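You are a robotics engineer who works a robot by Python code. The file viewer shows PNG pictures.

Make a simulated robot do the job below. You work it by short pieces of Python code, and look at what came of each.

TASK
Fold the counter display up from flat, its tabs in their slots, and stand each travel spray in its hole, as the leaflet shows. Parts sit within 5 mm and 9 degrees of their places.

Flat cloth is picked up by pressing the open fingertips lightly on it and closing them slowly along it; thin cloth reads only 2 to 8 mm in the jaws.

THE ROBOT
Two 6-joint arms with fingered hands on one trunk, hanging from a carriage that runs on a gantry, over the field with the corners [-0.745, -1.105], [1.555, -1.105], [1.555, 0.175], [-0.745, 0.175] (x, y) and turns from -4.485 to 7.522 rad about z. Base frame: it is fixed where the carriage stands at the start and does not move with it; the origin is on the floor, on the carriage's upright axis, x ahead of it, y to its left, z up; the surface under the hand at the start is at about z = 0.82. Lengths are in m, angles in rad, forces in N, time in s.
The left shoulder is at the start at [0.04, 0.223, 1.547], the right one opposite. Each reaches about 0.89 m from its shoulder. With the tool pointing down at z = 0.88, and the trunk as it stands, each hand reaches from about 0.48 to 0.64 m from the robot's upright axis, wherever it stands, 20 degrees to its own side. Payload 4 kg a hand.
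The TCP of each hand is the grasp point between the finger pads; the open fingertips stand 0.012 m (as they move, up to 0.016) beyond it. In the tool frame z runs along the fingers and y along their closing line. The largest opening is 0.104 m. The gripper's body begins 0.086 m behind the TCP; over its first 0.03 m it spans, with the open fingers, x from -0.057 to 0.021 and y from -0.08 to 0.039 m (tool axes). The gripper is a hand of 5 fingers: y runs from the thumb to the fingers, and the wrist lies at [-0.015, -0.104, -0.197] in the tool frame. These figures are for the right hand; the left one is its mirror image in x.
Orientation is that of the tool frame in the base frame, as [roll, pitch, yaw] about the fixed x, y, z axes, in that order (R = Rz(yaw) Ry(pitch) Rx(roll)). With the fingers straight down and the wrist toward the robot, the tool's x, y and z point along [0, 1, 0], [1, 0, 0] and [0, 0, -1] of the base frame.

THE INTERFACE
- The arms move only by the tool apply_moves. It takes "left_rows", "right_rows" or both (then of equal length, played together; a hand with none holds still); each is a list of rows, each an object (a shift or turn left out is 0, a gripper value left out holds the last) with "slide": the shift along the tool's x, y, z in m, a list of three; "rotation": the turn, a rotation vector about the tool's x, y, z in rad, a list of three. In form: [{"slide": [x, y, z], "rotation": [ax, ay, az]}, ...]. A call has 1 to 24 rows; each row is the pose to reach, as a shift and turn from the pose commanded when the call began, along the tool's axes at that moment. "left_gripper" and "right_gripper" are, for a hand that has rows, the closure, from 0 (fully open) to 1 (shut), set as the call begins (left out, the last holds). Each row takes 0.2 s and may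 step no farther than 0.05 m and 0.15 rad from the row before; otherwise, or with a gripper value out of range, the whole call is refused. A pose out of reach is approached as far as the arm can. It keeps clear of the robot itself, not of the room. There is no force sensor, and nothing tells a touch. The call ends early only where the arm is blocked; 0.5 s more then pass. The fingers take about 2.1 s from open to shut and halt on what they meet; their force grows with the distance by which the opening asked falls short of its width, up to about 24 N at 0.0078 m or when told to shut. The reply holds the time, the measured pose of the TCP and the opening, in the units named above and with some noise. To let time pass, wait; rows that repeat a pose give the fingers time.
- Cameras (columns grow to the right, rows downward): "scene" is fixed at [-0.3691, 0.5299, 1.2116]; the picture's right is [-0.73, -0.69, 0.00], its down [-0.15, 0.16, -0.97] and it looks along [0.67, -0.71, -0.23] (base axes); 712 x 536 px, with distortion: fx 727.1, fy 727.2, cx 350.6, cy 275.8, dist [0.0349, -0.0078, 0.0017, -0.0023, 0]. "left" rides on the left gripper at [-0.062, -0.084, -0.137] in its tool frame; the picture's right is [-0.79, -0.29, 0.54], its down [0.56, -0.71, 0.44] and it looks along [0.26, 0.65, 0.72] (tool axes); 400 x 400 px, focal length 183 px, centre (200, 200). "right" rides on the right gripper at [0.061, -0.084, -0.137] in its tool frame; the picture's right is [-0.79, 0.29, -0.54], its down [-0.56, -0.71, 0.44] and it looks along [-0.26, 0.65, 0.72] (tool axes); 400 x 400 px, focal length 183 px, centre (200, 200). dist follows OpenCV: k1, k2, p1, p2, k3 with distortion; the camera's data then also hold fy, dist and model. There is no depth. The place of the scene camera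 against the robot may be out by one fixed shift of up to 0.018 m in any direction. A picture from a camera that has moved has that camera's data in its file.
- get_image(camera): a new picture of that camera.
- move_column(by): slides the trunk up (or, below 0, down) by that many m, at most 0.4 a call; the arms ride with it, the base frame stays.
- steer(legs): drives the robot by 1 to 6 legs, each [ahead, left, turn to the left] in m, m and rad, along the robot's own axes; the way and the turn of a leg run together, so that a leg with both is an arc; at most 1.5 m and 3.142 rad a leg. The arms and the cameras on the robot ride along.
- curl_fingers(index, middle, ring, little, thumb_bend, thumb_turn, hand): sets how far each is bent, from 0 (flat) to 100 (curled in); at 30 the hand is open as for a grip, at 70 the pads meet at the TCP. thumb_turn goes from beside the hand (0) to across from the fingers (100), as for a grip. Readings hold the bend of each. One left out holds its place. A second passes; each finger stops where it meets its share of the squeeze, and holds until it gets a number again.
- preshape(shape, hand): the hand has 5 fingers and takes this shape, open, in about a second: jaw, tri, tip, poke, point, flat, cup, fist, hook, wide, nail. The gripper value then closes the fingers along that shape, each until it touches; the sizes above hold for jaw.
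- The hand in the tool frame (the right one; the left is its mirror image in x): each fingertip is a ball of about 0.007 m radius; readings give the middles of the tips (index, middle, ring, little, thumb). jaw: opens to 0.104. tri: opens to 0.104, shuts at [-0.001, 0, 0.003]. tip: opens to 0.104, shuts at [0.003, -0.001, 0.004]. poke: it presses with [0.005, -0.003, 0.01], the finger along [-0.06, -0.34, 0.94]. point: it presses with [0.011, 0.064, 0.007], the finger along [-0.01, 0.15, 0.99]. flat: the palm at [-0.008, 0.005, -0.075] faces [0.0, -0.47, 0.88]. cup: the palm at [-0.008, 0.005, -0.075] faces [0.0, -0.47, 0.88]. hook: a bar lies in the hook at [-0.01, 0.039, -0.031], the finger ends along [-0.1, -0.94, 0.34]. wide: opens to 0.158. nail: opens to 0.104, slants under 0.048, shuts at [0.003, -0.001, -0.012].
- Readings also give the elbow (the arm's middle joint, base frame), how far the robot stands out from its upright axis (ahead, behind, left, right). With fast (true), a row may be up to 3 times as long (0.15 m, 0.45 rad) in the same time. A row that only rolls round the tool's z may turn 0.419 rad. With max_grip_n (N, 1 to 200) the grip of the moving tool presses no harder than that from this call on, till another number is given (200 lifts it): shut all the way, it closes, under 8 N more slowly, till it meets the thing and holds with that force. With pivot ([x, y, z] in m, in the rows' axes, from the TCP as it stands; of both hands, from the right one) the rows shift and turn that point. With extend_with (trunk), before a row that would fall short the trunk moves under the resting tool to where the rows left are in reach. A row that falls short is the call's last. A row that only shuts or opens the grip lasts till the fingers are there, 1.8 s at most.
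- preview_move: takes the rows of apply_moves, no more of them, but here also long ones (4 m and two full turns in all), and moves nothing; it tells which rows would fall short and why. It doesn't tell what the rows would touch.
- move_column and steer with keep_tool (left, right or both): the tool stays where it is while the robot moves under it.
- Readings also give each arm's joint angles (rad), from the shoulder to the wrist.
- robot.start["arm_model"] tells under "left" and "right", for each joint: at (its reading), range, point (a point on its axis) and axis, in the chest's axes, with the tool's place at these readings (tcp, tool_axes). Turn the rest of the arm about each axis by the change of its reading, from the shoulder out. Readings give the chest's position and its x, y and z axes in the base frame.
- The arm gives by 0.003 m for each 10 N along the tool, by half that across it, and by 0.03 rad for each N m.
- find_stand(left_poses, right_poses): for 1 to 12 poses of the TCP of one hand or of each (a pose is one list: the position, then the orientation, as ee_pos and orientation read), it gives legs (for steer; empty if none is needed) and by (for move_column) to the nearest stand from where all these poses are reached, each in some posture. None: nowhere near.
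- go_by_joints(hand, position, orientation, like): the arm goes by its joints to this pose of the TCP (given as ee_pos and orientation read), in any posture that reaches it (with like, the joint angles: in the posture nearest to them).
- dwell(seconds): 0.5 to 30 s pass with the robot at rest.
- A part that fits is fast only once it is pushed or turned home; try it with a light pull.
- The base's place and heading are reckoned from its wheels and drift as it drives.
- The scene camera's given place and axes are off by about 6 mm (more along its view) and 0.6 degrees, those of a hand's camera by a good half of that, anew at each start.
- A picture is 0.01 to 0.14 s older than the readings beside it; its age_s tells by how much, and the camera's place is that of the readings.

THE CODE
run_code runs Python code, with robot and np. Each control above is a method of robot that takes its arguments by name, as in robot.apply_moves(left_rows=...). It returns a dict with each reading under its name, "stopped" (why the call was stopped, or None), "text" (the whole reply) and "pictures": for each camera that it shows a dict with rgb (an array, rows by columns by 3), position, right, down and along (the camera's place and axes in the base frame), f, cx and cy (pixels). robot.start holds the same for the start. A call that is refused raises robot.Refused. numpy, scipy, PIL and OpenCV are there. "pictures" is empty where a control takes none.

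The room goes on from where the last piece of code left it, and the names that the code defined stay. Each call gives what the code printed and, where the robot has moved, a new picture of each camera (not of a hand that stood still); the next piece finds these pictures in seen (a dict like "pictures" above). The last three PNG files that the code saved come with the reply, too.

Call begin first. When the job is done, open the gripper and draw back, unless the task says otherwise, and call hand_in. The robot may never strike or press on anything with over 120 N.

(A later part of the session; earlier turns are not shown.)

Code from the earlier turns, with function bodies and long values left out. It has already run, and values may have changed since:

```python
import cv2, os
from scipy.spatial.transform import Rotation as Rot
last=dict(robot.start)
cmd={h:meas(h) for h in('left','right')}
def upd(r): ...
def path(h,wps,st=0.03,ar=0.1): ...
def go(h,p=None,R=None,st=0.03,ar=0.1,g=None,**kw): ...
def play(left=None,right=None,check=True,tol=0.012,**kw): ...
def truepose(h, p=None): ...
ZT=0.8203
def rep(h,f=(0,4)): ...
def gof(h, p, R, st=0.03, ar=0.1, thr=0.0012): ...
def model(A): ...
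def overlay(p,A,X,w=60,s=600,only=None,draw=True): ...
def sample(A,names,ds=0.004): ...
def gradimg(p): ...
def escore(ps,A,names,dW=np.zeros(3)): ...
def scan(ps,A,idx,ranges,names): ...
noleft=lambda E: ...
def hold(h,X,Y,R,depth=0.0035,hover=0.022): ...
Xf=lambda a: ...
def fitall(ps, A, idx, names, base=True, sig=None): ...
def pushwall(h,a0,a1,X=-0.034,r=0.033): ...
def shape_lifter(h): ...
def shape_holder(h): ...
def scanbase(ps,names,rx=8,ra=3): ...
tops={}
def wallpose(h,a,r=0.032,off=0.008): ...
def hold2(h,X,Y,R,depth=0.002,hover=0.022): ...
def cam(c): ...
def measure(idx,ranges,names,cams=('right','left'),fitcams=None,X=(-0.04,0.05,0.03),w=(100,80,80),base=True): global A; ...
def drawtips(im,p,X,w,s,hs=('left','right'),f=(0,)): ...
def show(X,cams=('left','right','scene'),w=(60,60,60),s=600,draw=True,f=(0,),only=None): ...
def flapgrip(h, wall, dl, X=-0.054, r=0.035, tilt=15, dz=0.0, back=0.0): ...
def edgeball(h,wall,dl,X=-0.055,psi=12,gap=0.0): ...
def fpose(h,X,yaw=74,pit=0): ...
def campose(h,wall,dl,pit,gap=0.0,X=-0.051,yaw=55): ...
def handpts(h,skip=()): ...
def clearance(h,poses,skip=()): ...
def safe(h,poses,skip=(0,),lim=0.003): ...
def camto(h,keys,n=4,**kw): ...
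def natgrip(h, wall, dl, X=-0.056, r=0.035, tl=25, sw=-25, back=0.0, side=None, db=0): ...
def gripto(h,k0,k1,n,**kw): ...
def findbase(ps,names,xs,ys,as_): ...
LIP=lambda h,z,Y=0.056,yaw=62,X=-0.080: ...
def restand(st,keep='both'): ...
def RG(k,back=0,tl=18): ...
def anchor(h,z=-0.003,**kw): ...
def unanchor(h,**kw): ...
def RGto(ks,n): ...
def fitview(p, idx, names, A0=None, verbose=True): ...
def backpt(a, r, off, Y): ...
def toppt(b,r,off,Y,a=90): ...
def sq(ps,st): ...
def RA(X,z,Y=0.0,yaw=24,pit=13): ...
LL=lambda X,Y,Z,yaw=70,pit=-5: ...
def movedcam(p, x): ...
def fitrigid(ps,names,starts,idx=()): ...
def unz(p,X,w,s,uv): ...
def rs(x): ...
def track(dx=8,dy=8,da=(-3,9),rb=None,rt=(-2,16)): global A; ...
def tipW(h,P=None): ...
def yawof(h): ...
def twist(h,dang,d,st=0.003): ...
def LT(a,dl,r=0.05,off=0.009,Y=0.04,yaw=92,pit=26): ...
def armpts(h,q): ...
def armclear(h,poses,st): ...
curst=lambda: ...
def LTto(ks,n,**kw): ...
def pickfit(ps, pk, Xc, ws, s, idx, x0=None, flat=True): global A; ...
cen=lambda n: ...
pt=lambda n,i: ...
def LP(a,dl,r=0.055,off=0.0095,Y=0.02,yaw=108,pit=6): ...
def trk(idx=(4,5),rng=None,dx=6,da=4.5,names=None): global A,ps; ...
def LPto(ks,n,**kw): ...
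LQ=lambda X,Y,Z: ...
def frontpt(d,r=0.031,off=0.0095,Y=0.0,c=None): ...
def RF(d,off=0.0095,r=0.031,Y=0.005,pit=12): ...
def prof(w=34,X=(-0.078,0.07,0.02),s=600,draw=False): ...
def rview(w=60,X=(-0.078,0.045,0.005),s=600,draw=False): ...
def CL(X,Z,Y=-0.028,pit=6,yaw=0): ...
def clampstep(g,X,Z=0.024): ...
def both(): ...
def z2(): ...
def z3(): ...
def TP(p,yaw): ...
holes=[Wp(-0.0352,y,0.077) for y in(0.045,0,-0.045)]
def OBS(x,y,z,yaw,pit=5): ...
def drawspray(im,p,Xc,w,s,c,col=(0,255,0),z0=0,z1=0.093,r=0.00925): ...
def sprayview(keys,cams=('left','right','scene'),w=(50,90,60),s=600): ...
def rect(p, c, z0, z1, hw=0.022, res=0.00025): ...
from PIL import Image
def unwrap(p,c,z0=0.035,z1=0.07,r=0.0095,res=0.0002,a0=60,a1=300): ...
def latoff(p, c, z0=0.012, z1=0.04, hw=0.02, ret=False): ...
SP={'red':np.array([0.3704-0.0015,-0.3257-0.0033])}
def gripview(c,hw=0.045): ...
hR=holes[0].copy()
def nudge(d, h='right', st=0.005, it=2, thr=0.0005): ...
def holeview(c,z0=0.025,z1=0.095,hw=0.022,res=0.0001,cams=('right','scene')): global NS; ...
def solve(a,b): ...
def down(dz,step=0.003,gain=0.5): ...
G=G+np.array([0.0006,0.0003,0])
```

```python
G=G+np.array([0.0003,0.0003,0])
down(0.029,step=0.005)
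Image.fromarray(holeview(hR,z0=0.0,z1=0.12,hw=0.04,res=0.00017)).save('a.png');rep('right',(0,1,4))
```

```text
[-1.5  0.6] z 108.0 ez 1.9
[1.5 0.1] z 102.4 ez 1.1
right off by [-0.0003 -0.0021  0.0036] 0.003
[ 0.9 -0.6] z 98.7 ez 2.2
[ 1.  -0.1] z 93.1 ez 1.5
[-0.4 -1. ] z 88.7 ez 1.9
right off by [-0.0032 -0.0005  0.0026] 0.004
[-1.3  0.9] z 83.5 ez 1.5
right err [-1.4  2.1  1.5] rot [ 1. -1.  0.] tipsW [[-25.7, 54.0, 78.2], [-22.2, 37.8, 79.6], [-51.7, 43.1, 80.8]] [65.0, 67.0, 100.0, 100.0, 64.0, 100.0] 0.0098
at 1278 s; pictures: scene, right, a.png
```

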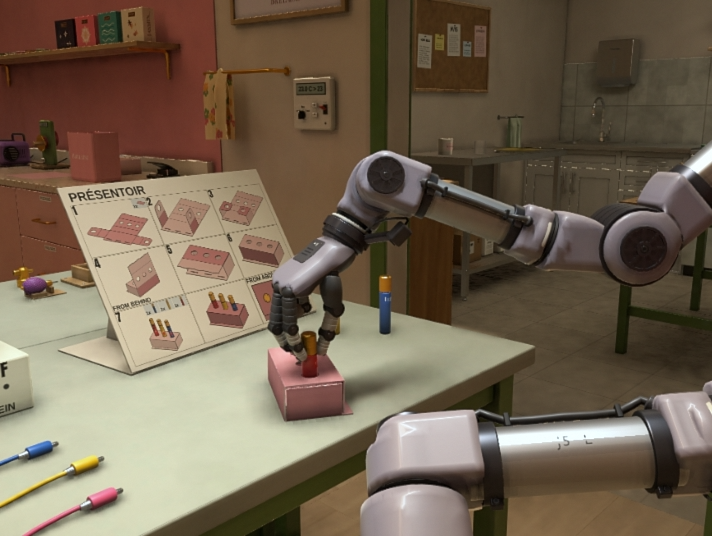

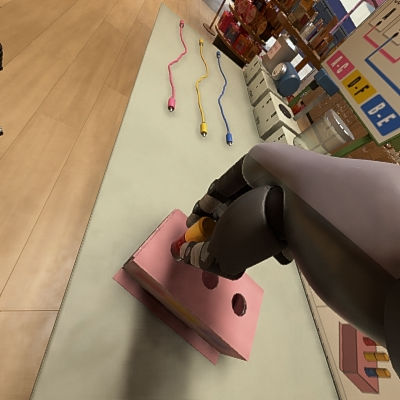

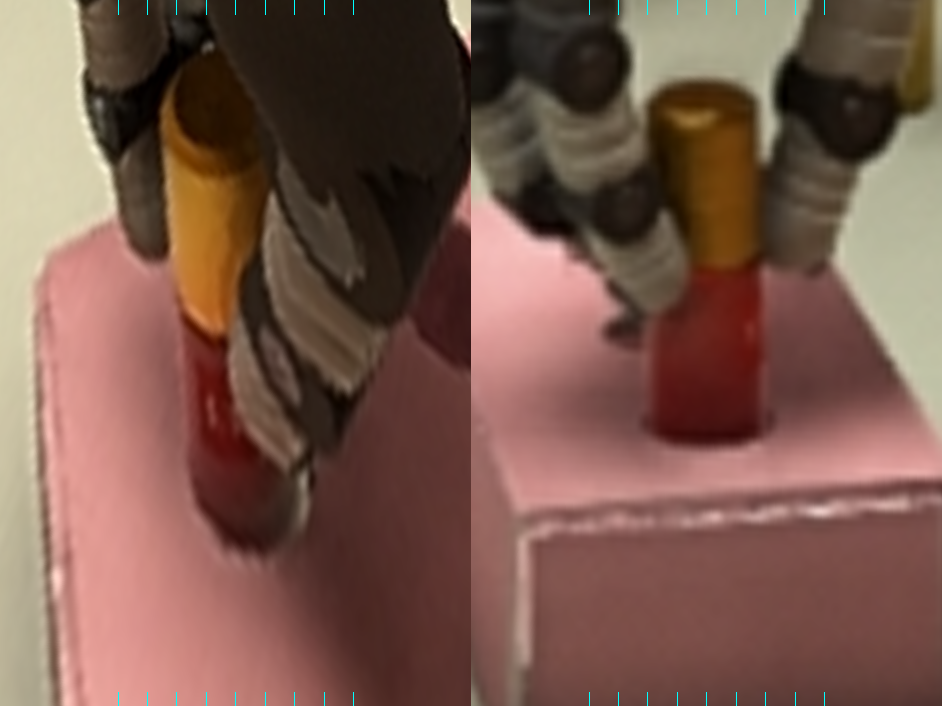

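```python
p=cam('right');s_=cam('scene')
a=cv2.resize(p['rgb'][190:330,105:245],(840,840),interpolation=cv2.INTER_CUBIC)
b=cv2.resize(s_['rgb'][300:440,240:380],(840,840),interpolation=cv2.INTER_CUBIC)
Image.fromarray(np.hstack([a,b])).save('a.png')
Image.fromarray(show(np.array([-0.035,0.02,0.047]),cams=('right','scene'),w=(90,70),s=700,f=())).save('b.png')
upd(robot.dwell(seconds=0.5));rep('right',(0,1,4));print(last['right_fingertips'])
```

```text
right err [-1.4  2.1  1.6] rot [ 1. -1.  0.] tipsW [[-25.7, 54.0, 78.3], [-22.2, 37.8, 79.7], [-51.6, 43.1, 80.9]] [65.0, 67.0, 100.0, 100.0, 64.0, 100.0] 0.0098
[[0.0065, 0.0113, 0.0053], [-0.01, 0.0115, 0.0039], [-0.0272, -0.0044, -0.0647], [-0.0431, -0.0068, -0.0699], [0.0011, -0.0163, 0.0027]]
at 1278 s; pictures: scene, a.png, b.png
```

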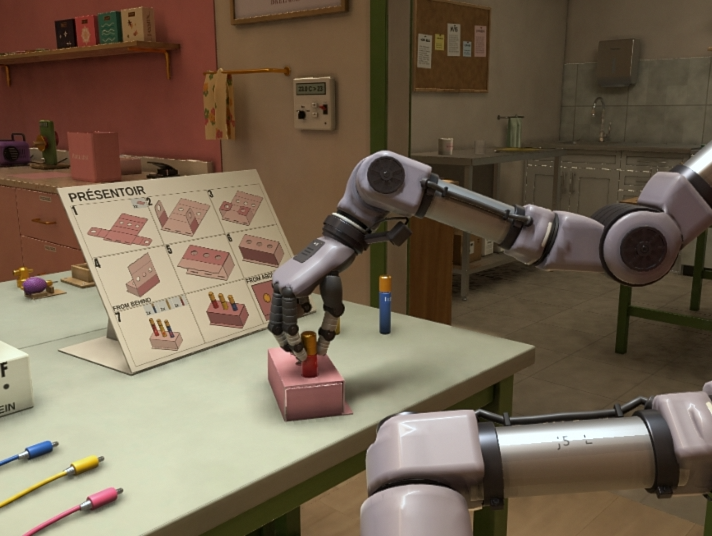

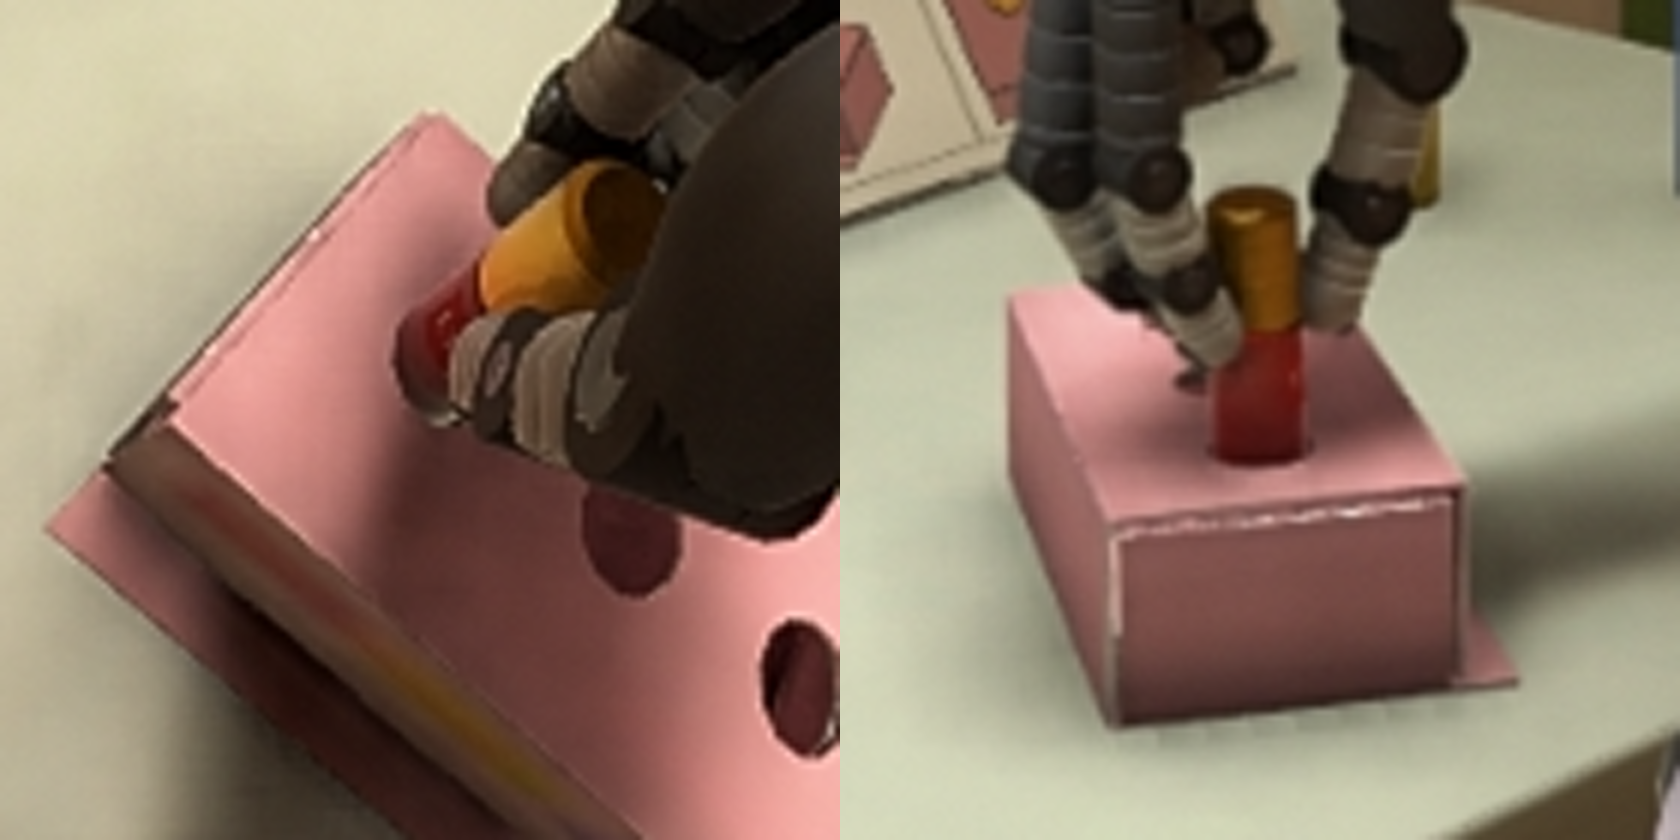

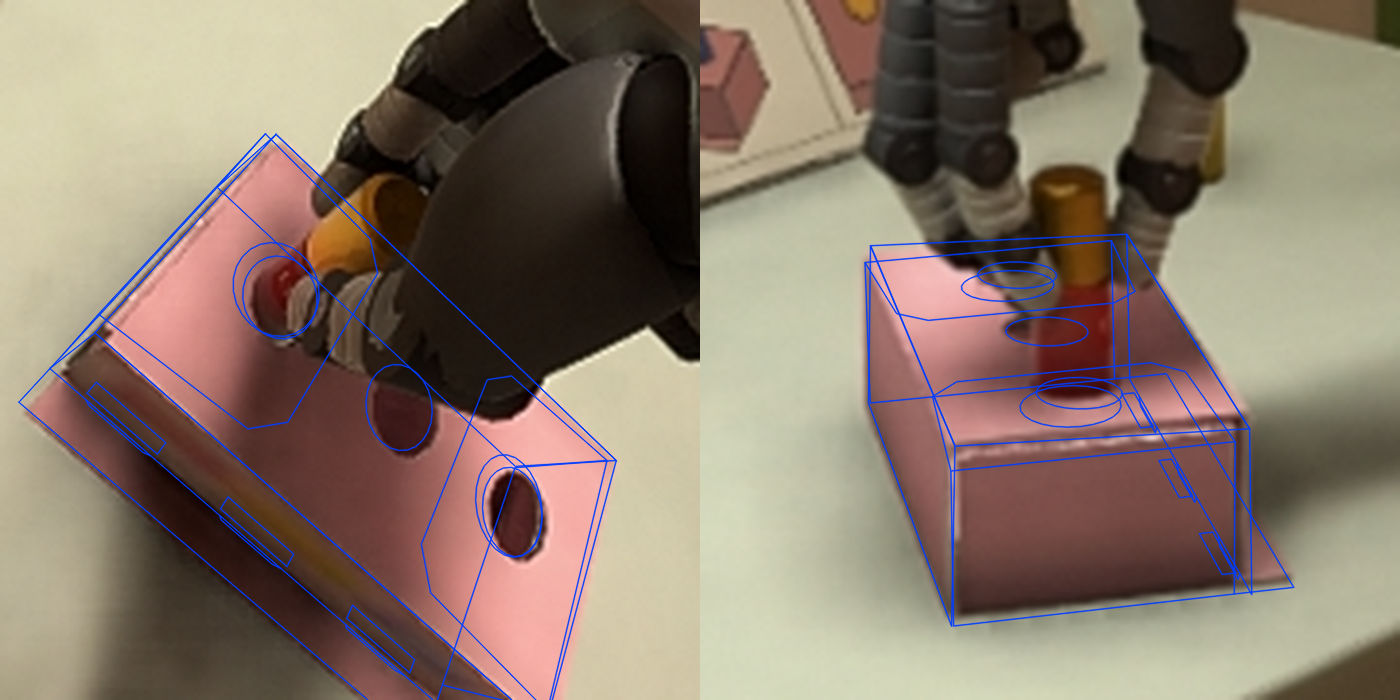

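```python
def tiltabout(piv,deg,az,lift=0.0,h='right'):
    # tip the top of the held thing by deg toward azimuth az, about piv
    ax=np.array([-np.sin(np.radians(az)),np.cos(np.radians(az)),0]);p0,R0=cmd[h];out=[]
    for s in np.linspace(0,1,5)[1:]:
        Q=Rot.from_rotvec(ax*np.radians(deg)*s).as_matrix();out.append((piv+Q@(p0-piv)+[0,0,lift*min(1,2*s)],Q@R0))
    play(**{h:out})
piv=np.array([hR[0]+0.001,hR[1]-0.0017,ZT+0.047])
tiltabout(piv,4.3,296,lift=0.001)
Image.fromarray(holeview(hR,z0=0.0,z1=0.12,hw=0.04,res=0.00017)).save('a.png');rep('right',(0,1,4));print(last['right_fingertips'])
```

```text
right off by [-0.0018  0.0008  0.0036] 0.004
right err [-0.5  1.5  2.5] rot [ 2. -5.  2.] tipsW [[-26.0, 51.4, 81.2], [-22.5, 35.2, 81.7], [-50.4, 38.6, 82.2]] [65.0, 67.0, 100.0, 100.0, 64.0, 100.0] 0.0107
[[0.0065, 0.0113, 0.0053], [-0.01, 0.0115, 0.0039], [-0.0272, -0.0044, -0.0647], [-0.0431, -0.0068, -0.0699], [-0.001, -0.0151, 0.0026]]
at 1280 s; pictures: scene, right, a.png
```

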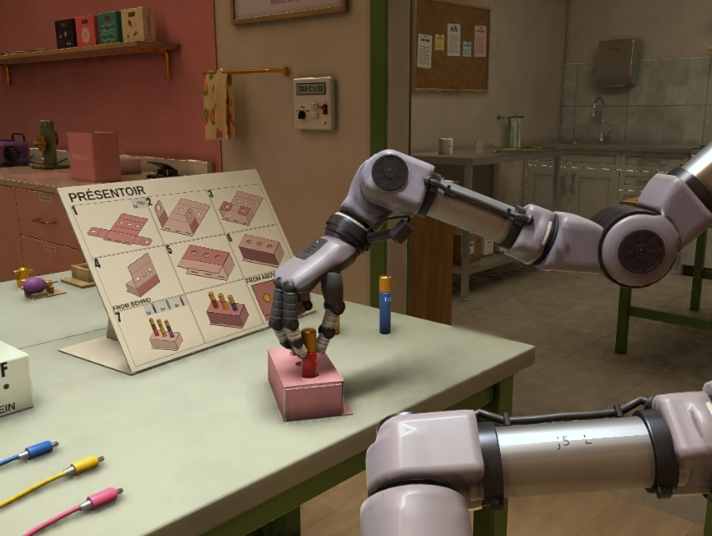

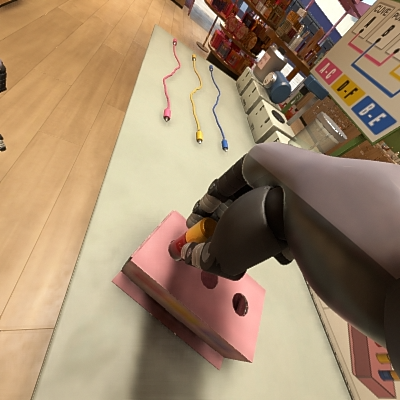

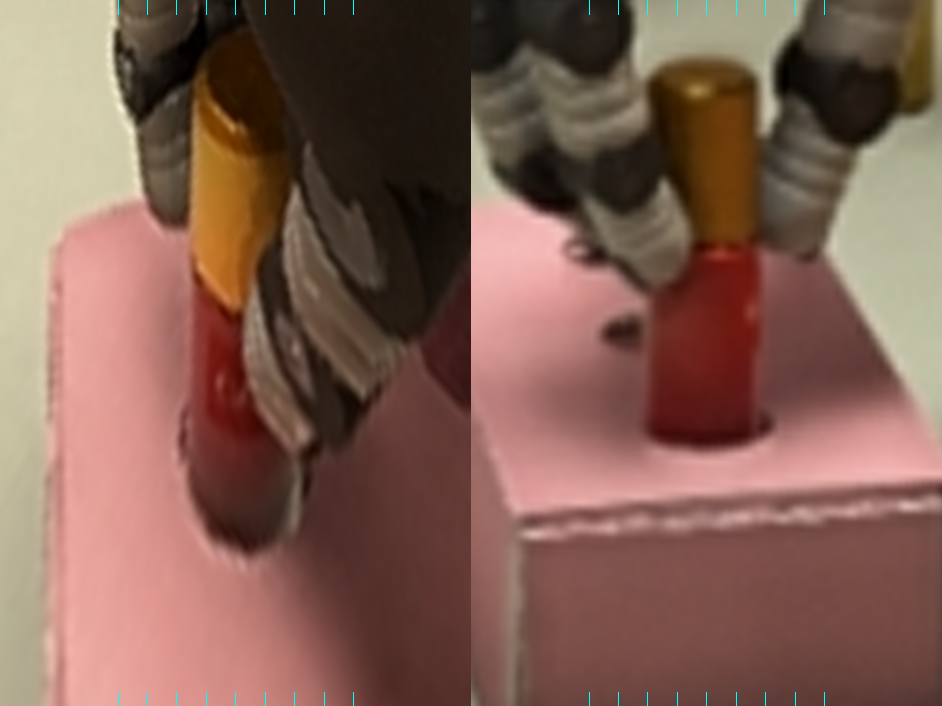

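```python
G=truepose('right')[0].copy();G[:2]+=solve(0.0,0.0008)
def capz(c,z0=0.06,z1=0.115,u=(0.002,0.006)):
    # height (scene picture) of the cap's lower rim
    im,us,zs,n=rect(cam('scene'),c,z0,z1,hw=0.02,res=0.0001)
    m=(us>u[0])&(us<u[1]);f=im[:,m].astype(float).mean(1);s=cv2.GaussianBlur((f[:,1]/f.sum(1))[:,None],(0,0),4)[:,0]
    g=np.abs(np.gradient(s));g[zs>0.09]=0
    return round(zs[g.argmax()]*1000,1)
print(capz(hR))
for i in range(3):
    down(0.002,step=0.002);print('cap',capz(hR),last['right_grip_width'])
Image.fromarray(holeview(hR,z0=0.0,z1=0.12,hw=0.04,res=0.00017)).save('a.png');rep('right',(0,1,4));print(last['right_fingertips'])
```

```text
78.7
[-0.3  2.2] z 83.0 ez 2.0
cap 75.7 0.0108
[ 0.9 -0.2] z 82.2 ez 3.2
cap 75.1 0.0108
right off by [-0.0013  0.0001  0.005 ] 0.005
[ 0.7 -0.6] z 82.1 ez 5.1
cap 75.2 0.0097
right err [-0.3  0.7  5.1] rot [-2. -5.  1.] tipsW [[-26.9, 50.6, 77.8], [-23.4, 34.5, 78.3], [-53.4, 38.7, 77.9]] [65.0, 67.0, 100.0, 100.0, 65.0, 100.0] 0.0097
[[0.0065, 0.0113, 0.0053], [-0.01, 0.0115, 0.0039], [-0.0272, -0.0044, -0.0647], [-0.0431, -0.0068, -0.0699], [0.0002, -0.0171, 0.0033]]
at 1282 s; pictures: scene, right, a.png
```

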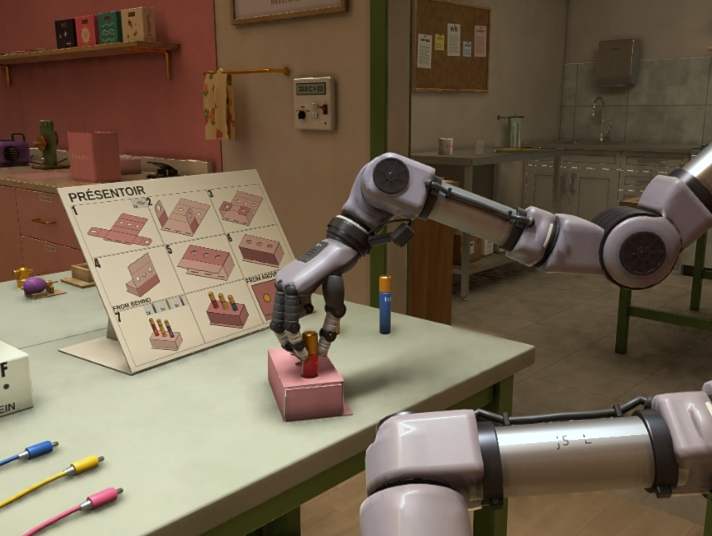

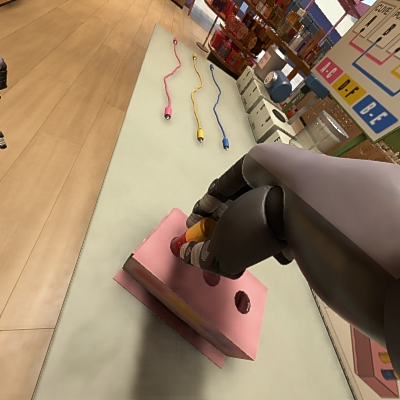

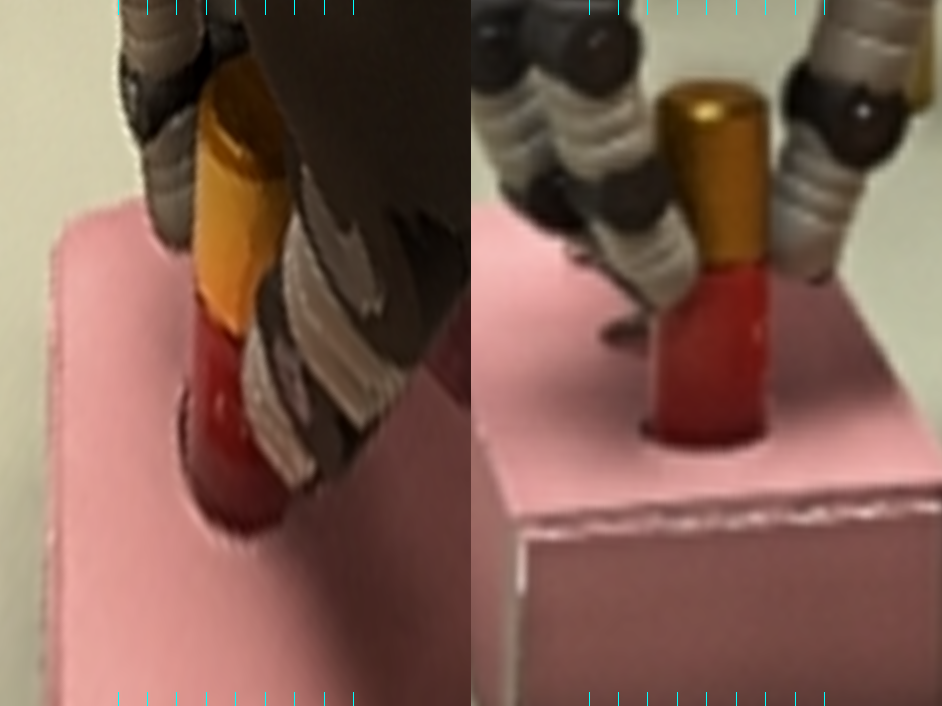

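```python
go('right',cmd['right'][0]+[0,0,0.0025])
play(right=[cmd['right']]*3,right_gripper=0.6)
upd(robot.dwell(seconds=0.5));print(last['right_grip_width'],last['right_bend'])
a=holeview(hR,z0=0.0,z1=0.12,hw=0.04,res=0.00017)
if last['right_grip_width']>0.035:
    go('right',cmd['right'][0]+[0,0,0.06],st=0.012)
Image.fromarray(np.hstack([a,holeview(hR,z0=0.0,z1=0.12,hw=0.04,res=0.00017)])).save('a.png');print(capz(hR))
```

```text
0.0422 [54.0, 54.0, 95.0, 96.0, 53.0, 100.0]
71.8
at 1286 s; pictures: scene, right, a.png
```

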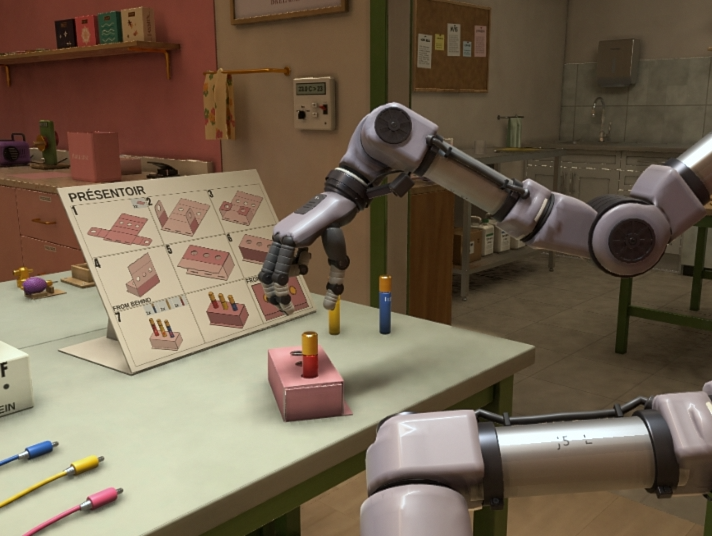

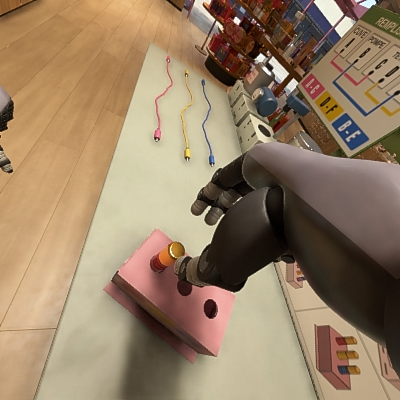

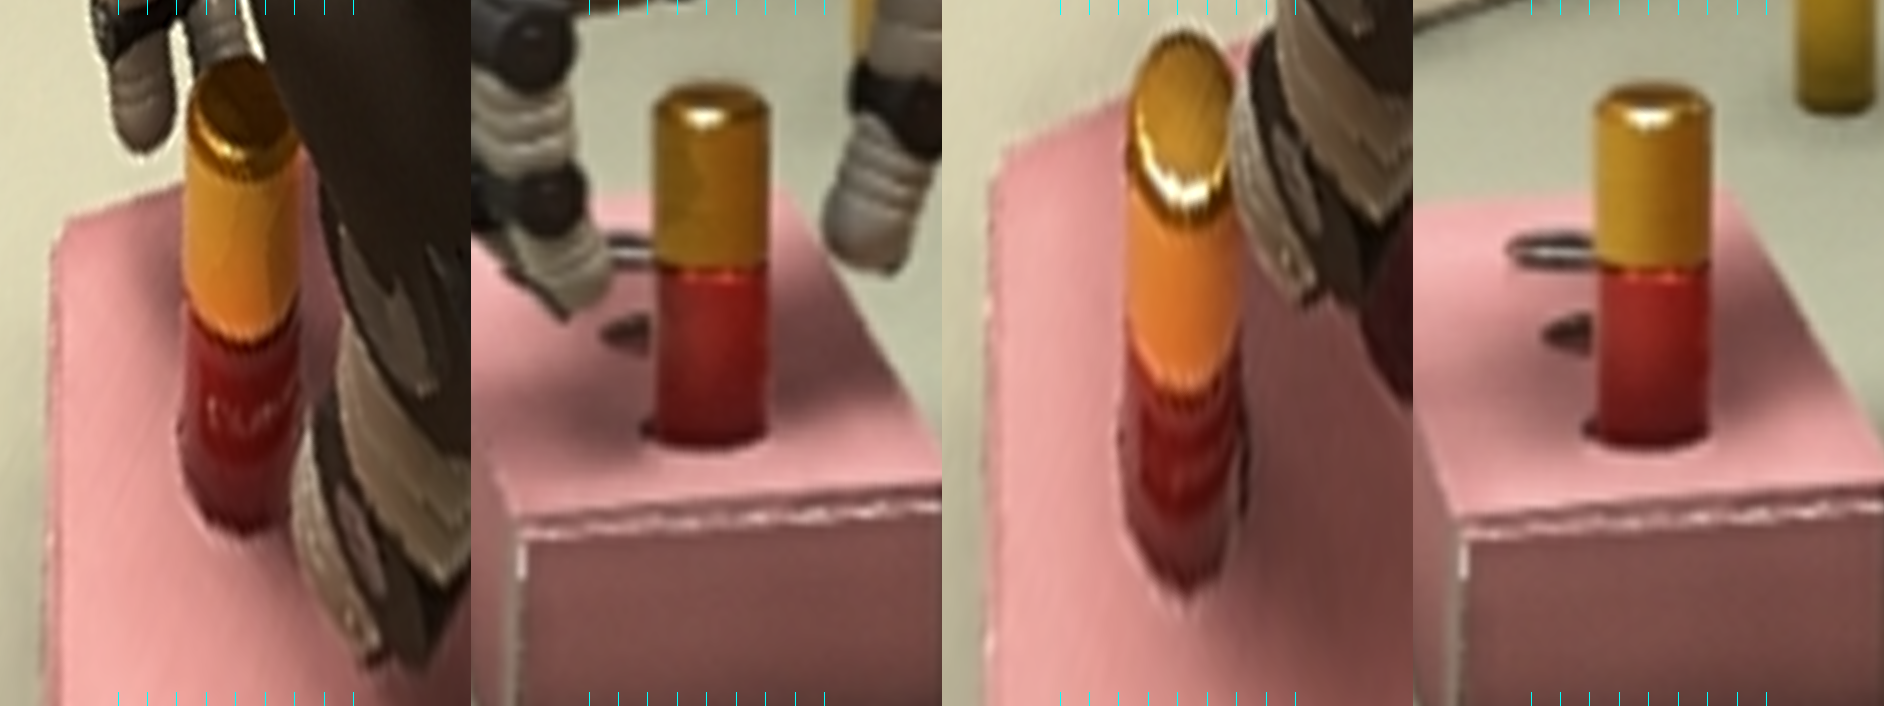

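```python
c=tops['blue'][0].copy()
go('right',cmd['right'][0]+[0,0,0.03])
go('right',*TP([c[0],c[1],ZT+0.16],65),st=0.03,ar=0.1)
def survey(c,yaws):
    obs=[];ims=[]
    for yaw in yaws:
        go('right',*TP([c[0],c[1],ZT+0.128],yaw))
        p=cam('right');o=latoff(p,c,0.02,0.045);obs.append((yaw,o,p));print(yaw,round(o[0]*1000,1),round(o[1]*1000,1),o[2].round(2))
        ims.append(rect(p,c,-0.015,0.125,hw=0.02,res=0.0002)[0])
    Image.fromarray(np.hstack(ims)).save('a.png')
    M=np.array([[o[2][0],o[2][1],1] for _,o,_ in obs]);y=np.array([o[0] for _,o,_ in obs])
    sol=np.linalg.lstsq(M,y,rcond=None)[0];print(sol*1000,(M@sol-y)*1000)
    s2=np.linalg.lstsq(M[:,:2],y+0.002,rcond=None)[0];print('with b=-2',s2*1000,(M[:,:2]@s2-y-0.002)*1000)
    return obs
obsB=survey(c,(80,50,20,-10,-30))
```

```text
right off by [-0.0013  0.0005  0.0049] 0.004
right off by [ 0.0012 -0.      0.0043] 0.008
80 -2.5 20.0 [ 0.7  -0.71  0.  ]
50 -0.5 19.6 [ 0.25 -0.97  0.  ]
20 2.0 17.3 [-0.24 -0.97  0.  ]
-10 4.3 19.4 [-0.7  -0.72  0.  ]
-30 3.7 19.0 [-0.9  -0.43  0.  ]
[-4.5183 -1.9123 -0.848 ] [-0.202   0.3273  0.1163 -0.6384  0.3968]
with b=-2 [-4.773  -3.2996] [-0.5465  0.4522  0.3718 -0.6172  0.0775]
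at 1297 s; pictures: scene, right, a.png
```

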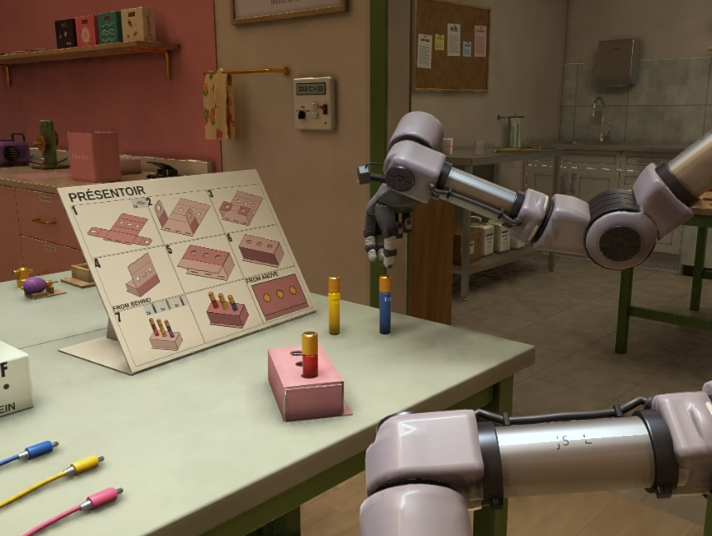

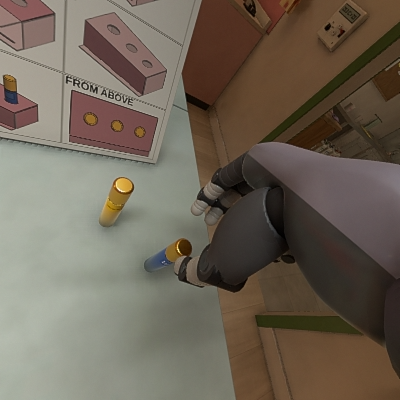

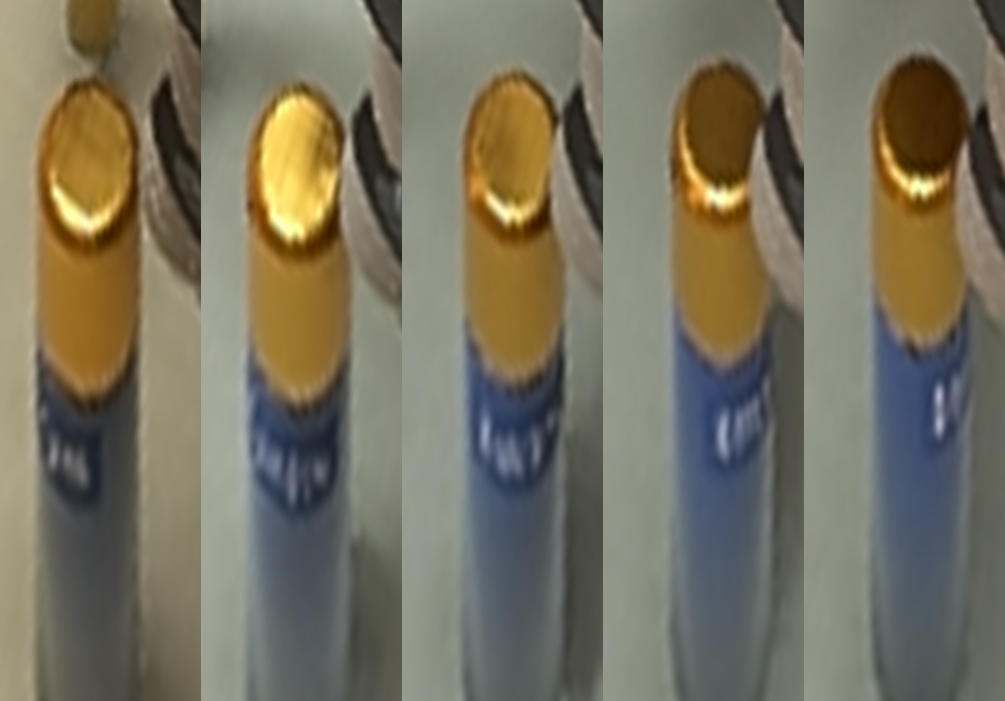

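```python
SP['blue']=tops['blue'][0][:2]+np.array([-0.0047,-0.003])
c=np.r_[SP['blue'],ZT+0.098]
gof('right',*TP([c[0],c[1],ZT+0.12],0))
gof('right',*TP([c[0],c[1],ZT+0.077],0),st=0.012)
Image.fromarray(gripview(c)).save('a.png')
```

```text
tips-c [[7.9, 27.9, -76.0], [-9.8, 28.0, -76.1], [0.3, -29.3, -77.1]] 0.0422 [53.0, 54.0, 95.0, 96.0, 53.0, 100.0]
at 1300 s; pictures: scene, right, a.png
```

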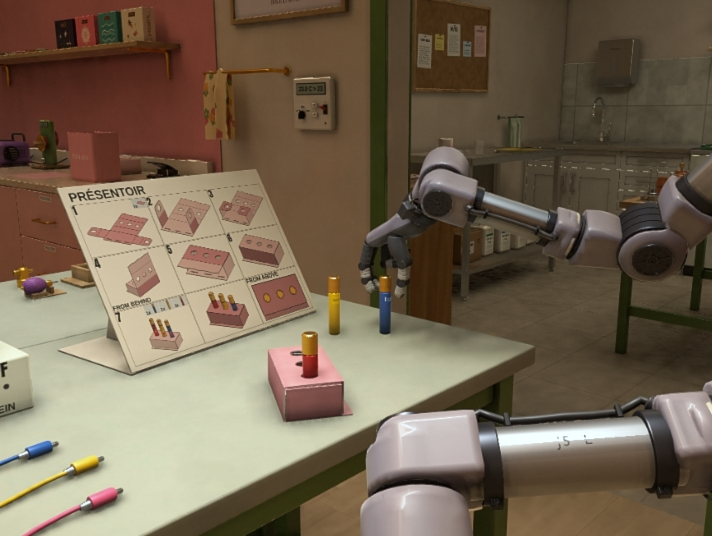

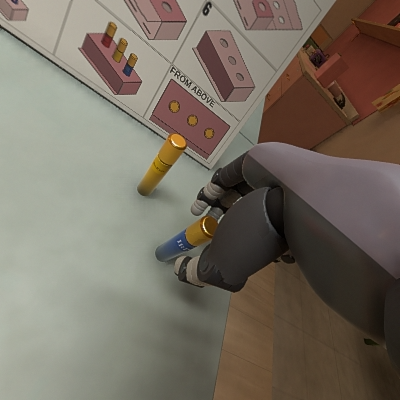

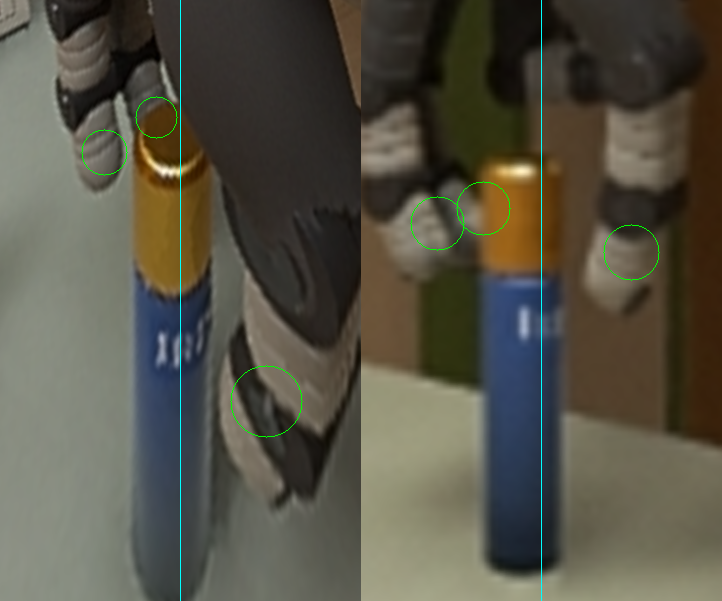

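```python
nudge([0.0017,0.0024,0.001],it=1)
a=gripview(c)
r=play(right=[cmd['right']]*3,right_gripper=1.0,max_grip_n=6)
r=upd(robot.dwell(seconds=1.0))
b=gripview(c);ZP=truepose('right')[0][2]-ZT;print('tcp z at pick',ZP,'cap',capz(c))
Image.fromarray(np.hstack([a,b])).save('a.png');print(last['right_fingertips'])
```

```text
left over [-0.1 -0.7  0.8]
tips-c [[9.6, 29.5, -77.8], [-8.1, 29.6, -77.9], [2.0, -27.7, -78.9]] 0.0422 [53.0, 54.0, 95.0, 96.0, 53.0, 100.0]
tips-c [[7.3, 12.2, -77.1], [-7.6, 12.5, -77.6], [1.9, -16.7, -77.5]] 0.0121 [67.0, 68.0, 100.0, 100.0, 62.0, 100.0]
tcp z at pick 0.08121419585586076 cap 89.3
[[0.0054, 0.0107, 0.0041], [-0.0095, 0.011, 0.0036], [-0.0267, -0.005, -0.0662], [-0.0434, -0.0087, -0.0697], [0.0, -0.0182, 0.0037]]
at 1305 s; pictures: scene, right, a.png
```

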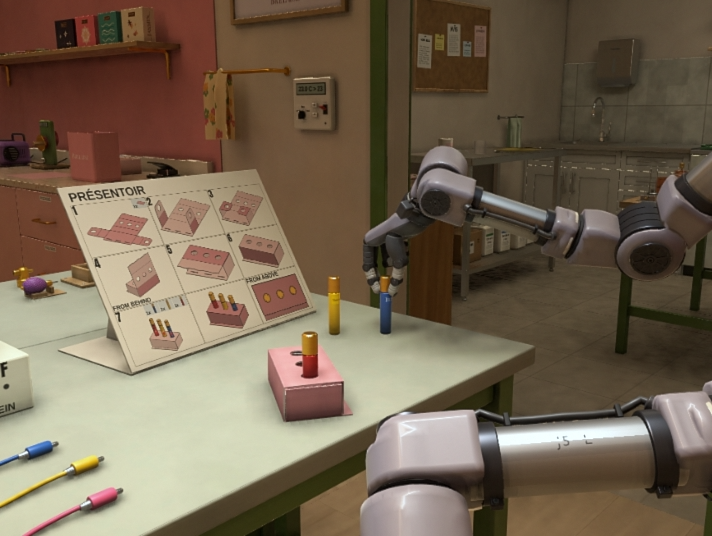

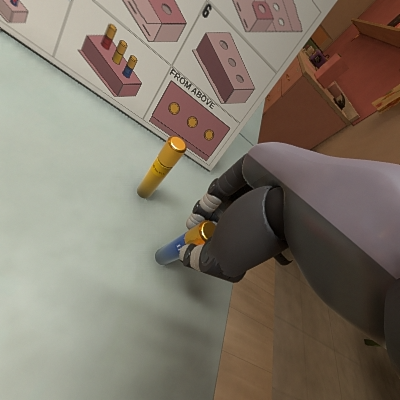

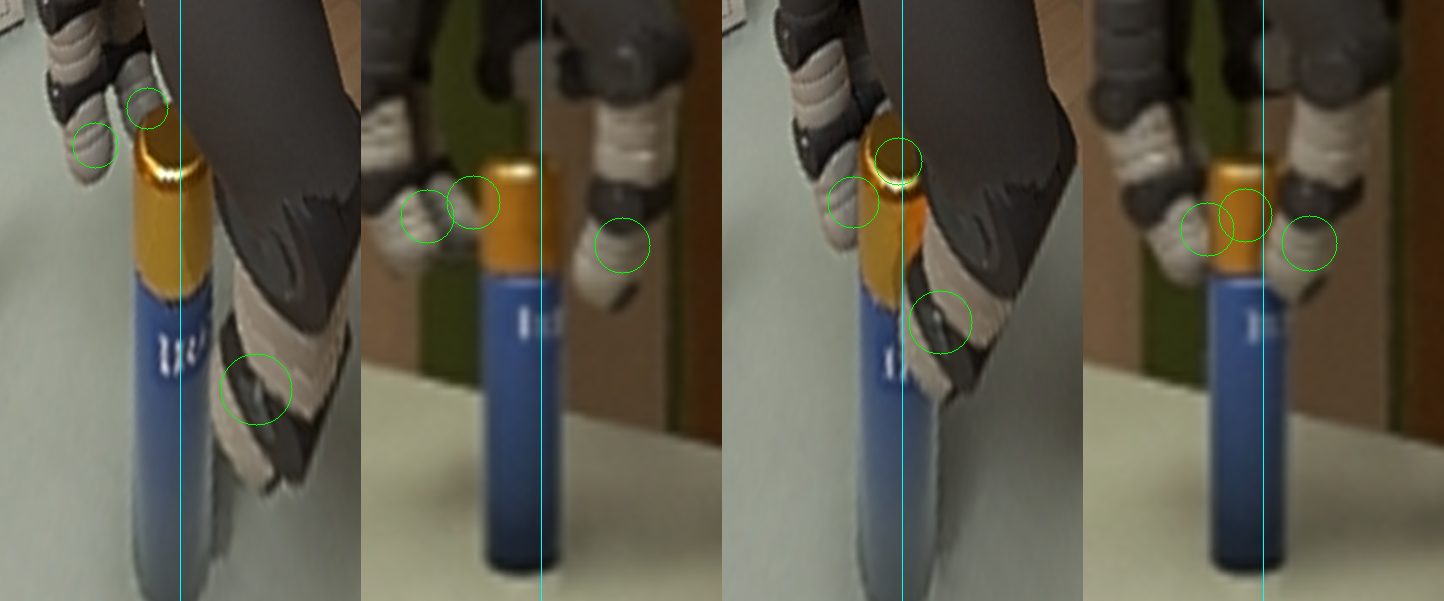

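```python
go('right',cmd['right'][0]+[0,0,0.02],st=0.007,max_grip_n=8)
print(last['right_grip_width'],last['right_bend'])
hB=holes[2]+np.array([0.0017,-0.001,0])
assert 0.008<last['right_grip_width']<0.02
ps=path('right',[TP([c[0],c[1],ZT+0.2],0),TP([hB[0],hB[1],ZT+0.2],60)],st=0.02,ar=0.08)
play(right=ps)
gof('right',*TP([hB[0]+0.0015,hB[1],ZT+0.14],60),st=0.012)
Image.fromarray(holeview(hB,z0=0.025,z1=0.115,hw=0.028,res=0.000125)).save('a.png');rep('right',(0,1,4));print(last['right_fingertips'])
```

```text
0.0111 [67.0, 67.0, 100.0, 100.0, 63.0, 100.0]
right err [1.8 1.1 1.1] rot [-0. -0.  3.] tipsW [[-21.8, -40.7, 140.0], [-21.1, -56.0, 140.8], [-50.4, -47.3, 140.4]] [67.0, 68.0, 100.0, 100.0, 63.0, 100.0] 0.0111
[[0.0054, 0.0107, 0.0041], [-0.0099, 0.0107, 0.0033], [-0.0267, -0.005, -0.0662], [-0.0437, -0.0073, -0.0712], [0.0, -0.0182, 0.0037]]
at 1313 s; pictures: scene, right, a.png
```

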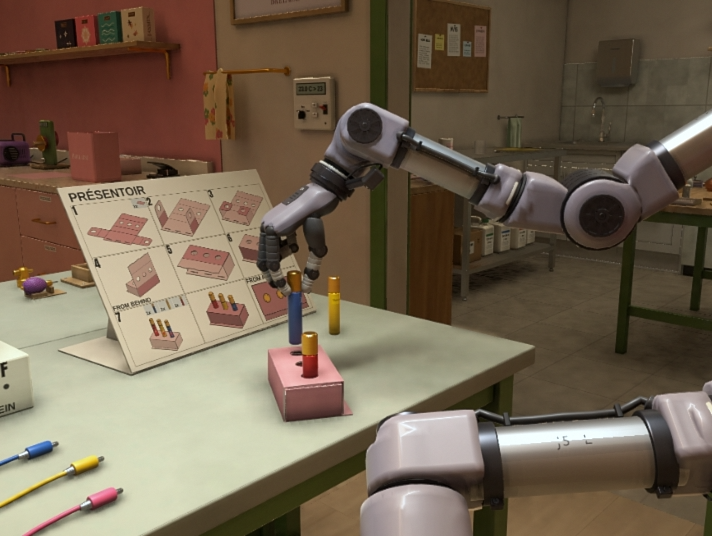

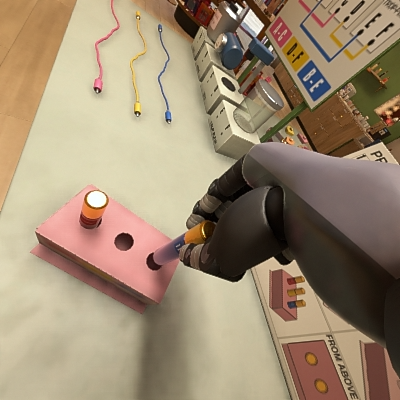

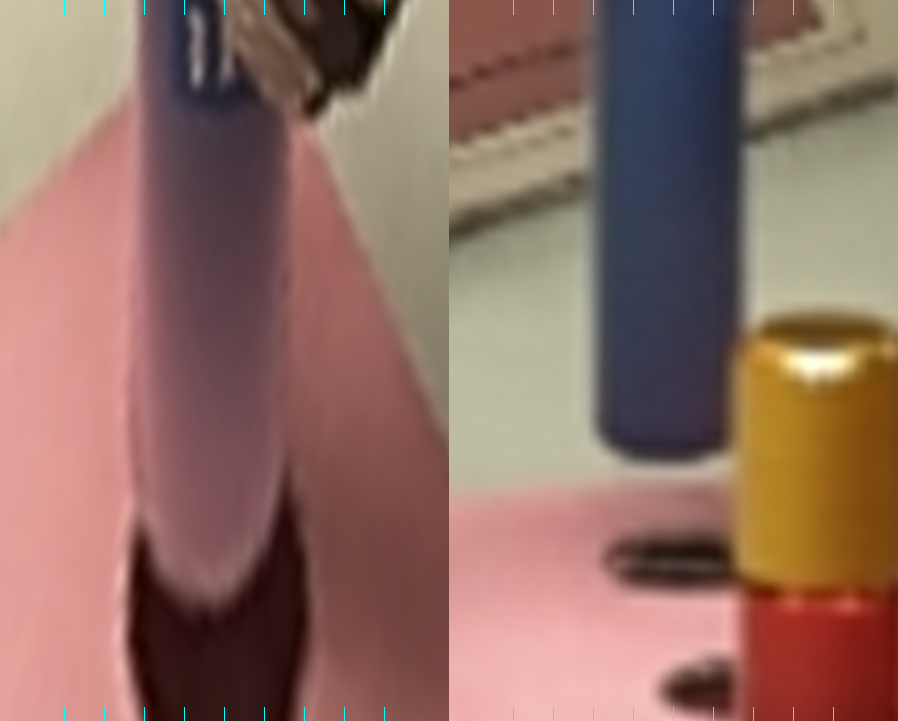

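```python
d=solve(0.0008,0.0024);print(d)
nudge([d[0],d[1],-0.011])
Image.fromarray(holeview(hB)).save('a.png');rep('right',(0,1,4))
```

```text
[-0.0017 -0.0017]
left over [ 0.5  0.1 -1.7]
right err [ 1.   2.  -0.5] rot [ 1. -2.  2.] tipsW [[-23.7, -40.5, 127.3], [-23.3, -56.1, 126.2], [-51.4, -46.9, 128.5]] [66.0, 67.0, 100.0, 100.0, 63.0, 100.0] 0.0095
at 1315 s; pictures: scene, right, a.png
```

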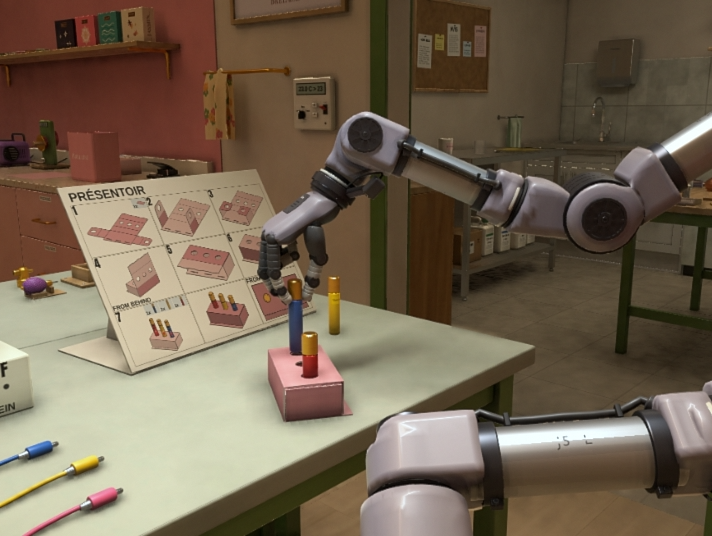

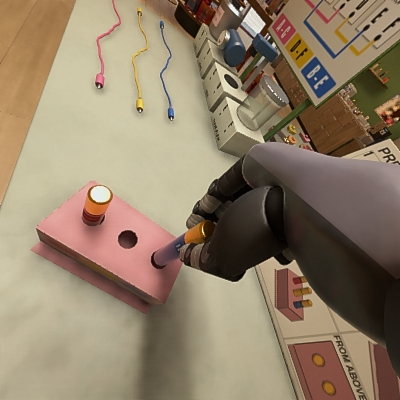

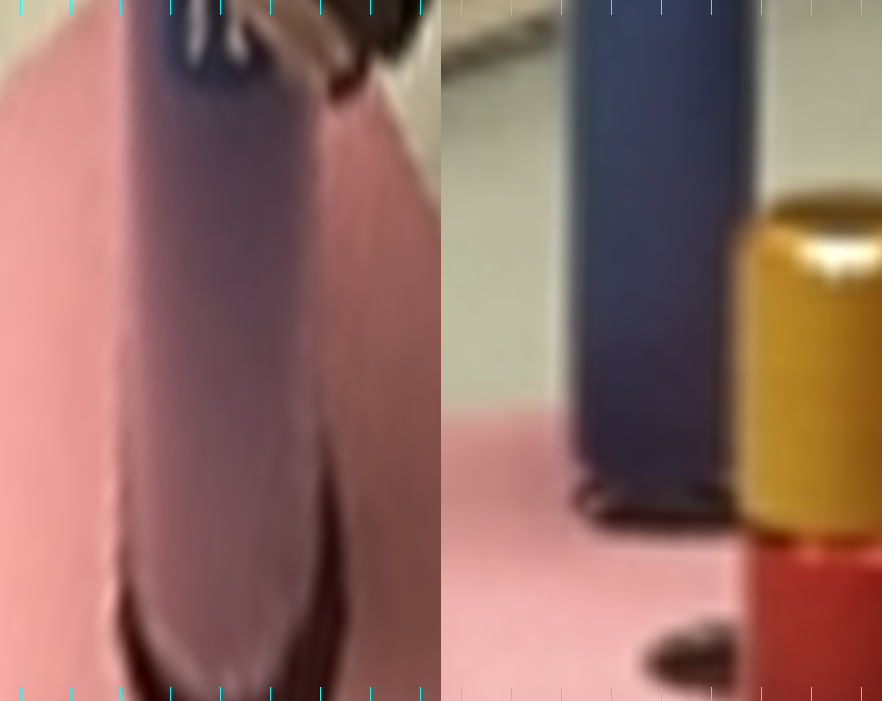

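```python
d=solve(0.0013,0.0016);print(d)
nudge([d[0],d[1],0],it=1)
Image.fromarray(holeview(hB)).save('a.png');rep('right',(0,1,4))
```

```text
[-0.0005 -0.0017]
left over [-0.6 -0.1  0.9]
right err [0.6 2.  0.3] rot [-2. -1.  4.] tipsW [[-25.7, -40.1, 127.4], [-25.5, -56.1, 127.1], [-53.5, -46.9, 129.3]] [66.0, 67.0, 100.0, 100.0, 64.0, 100.0] 0.009
at 1316 s; pictures: scene, a.png
```

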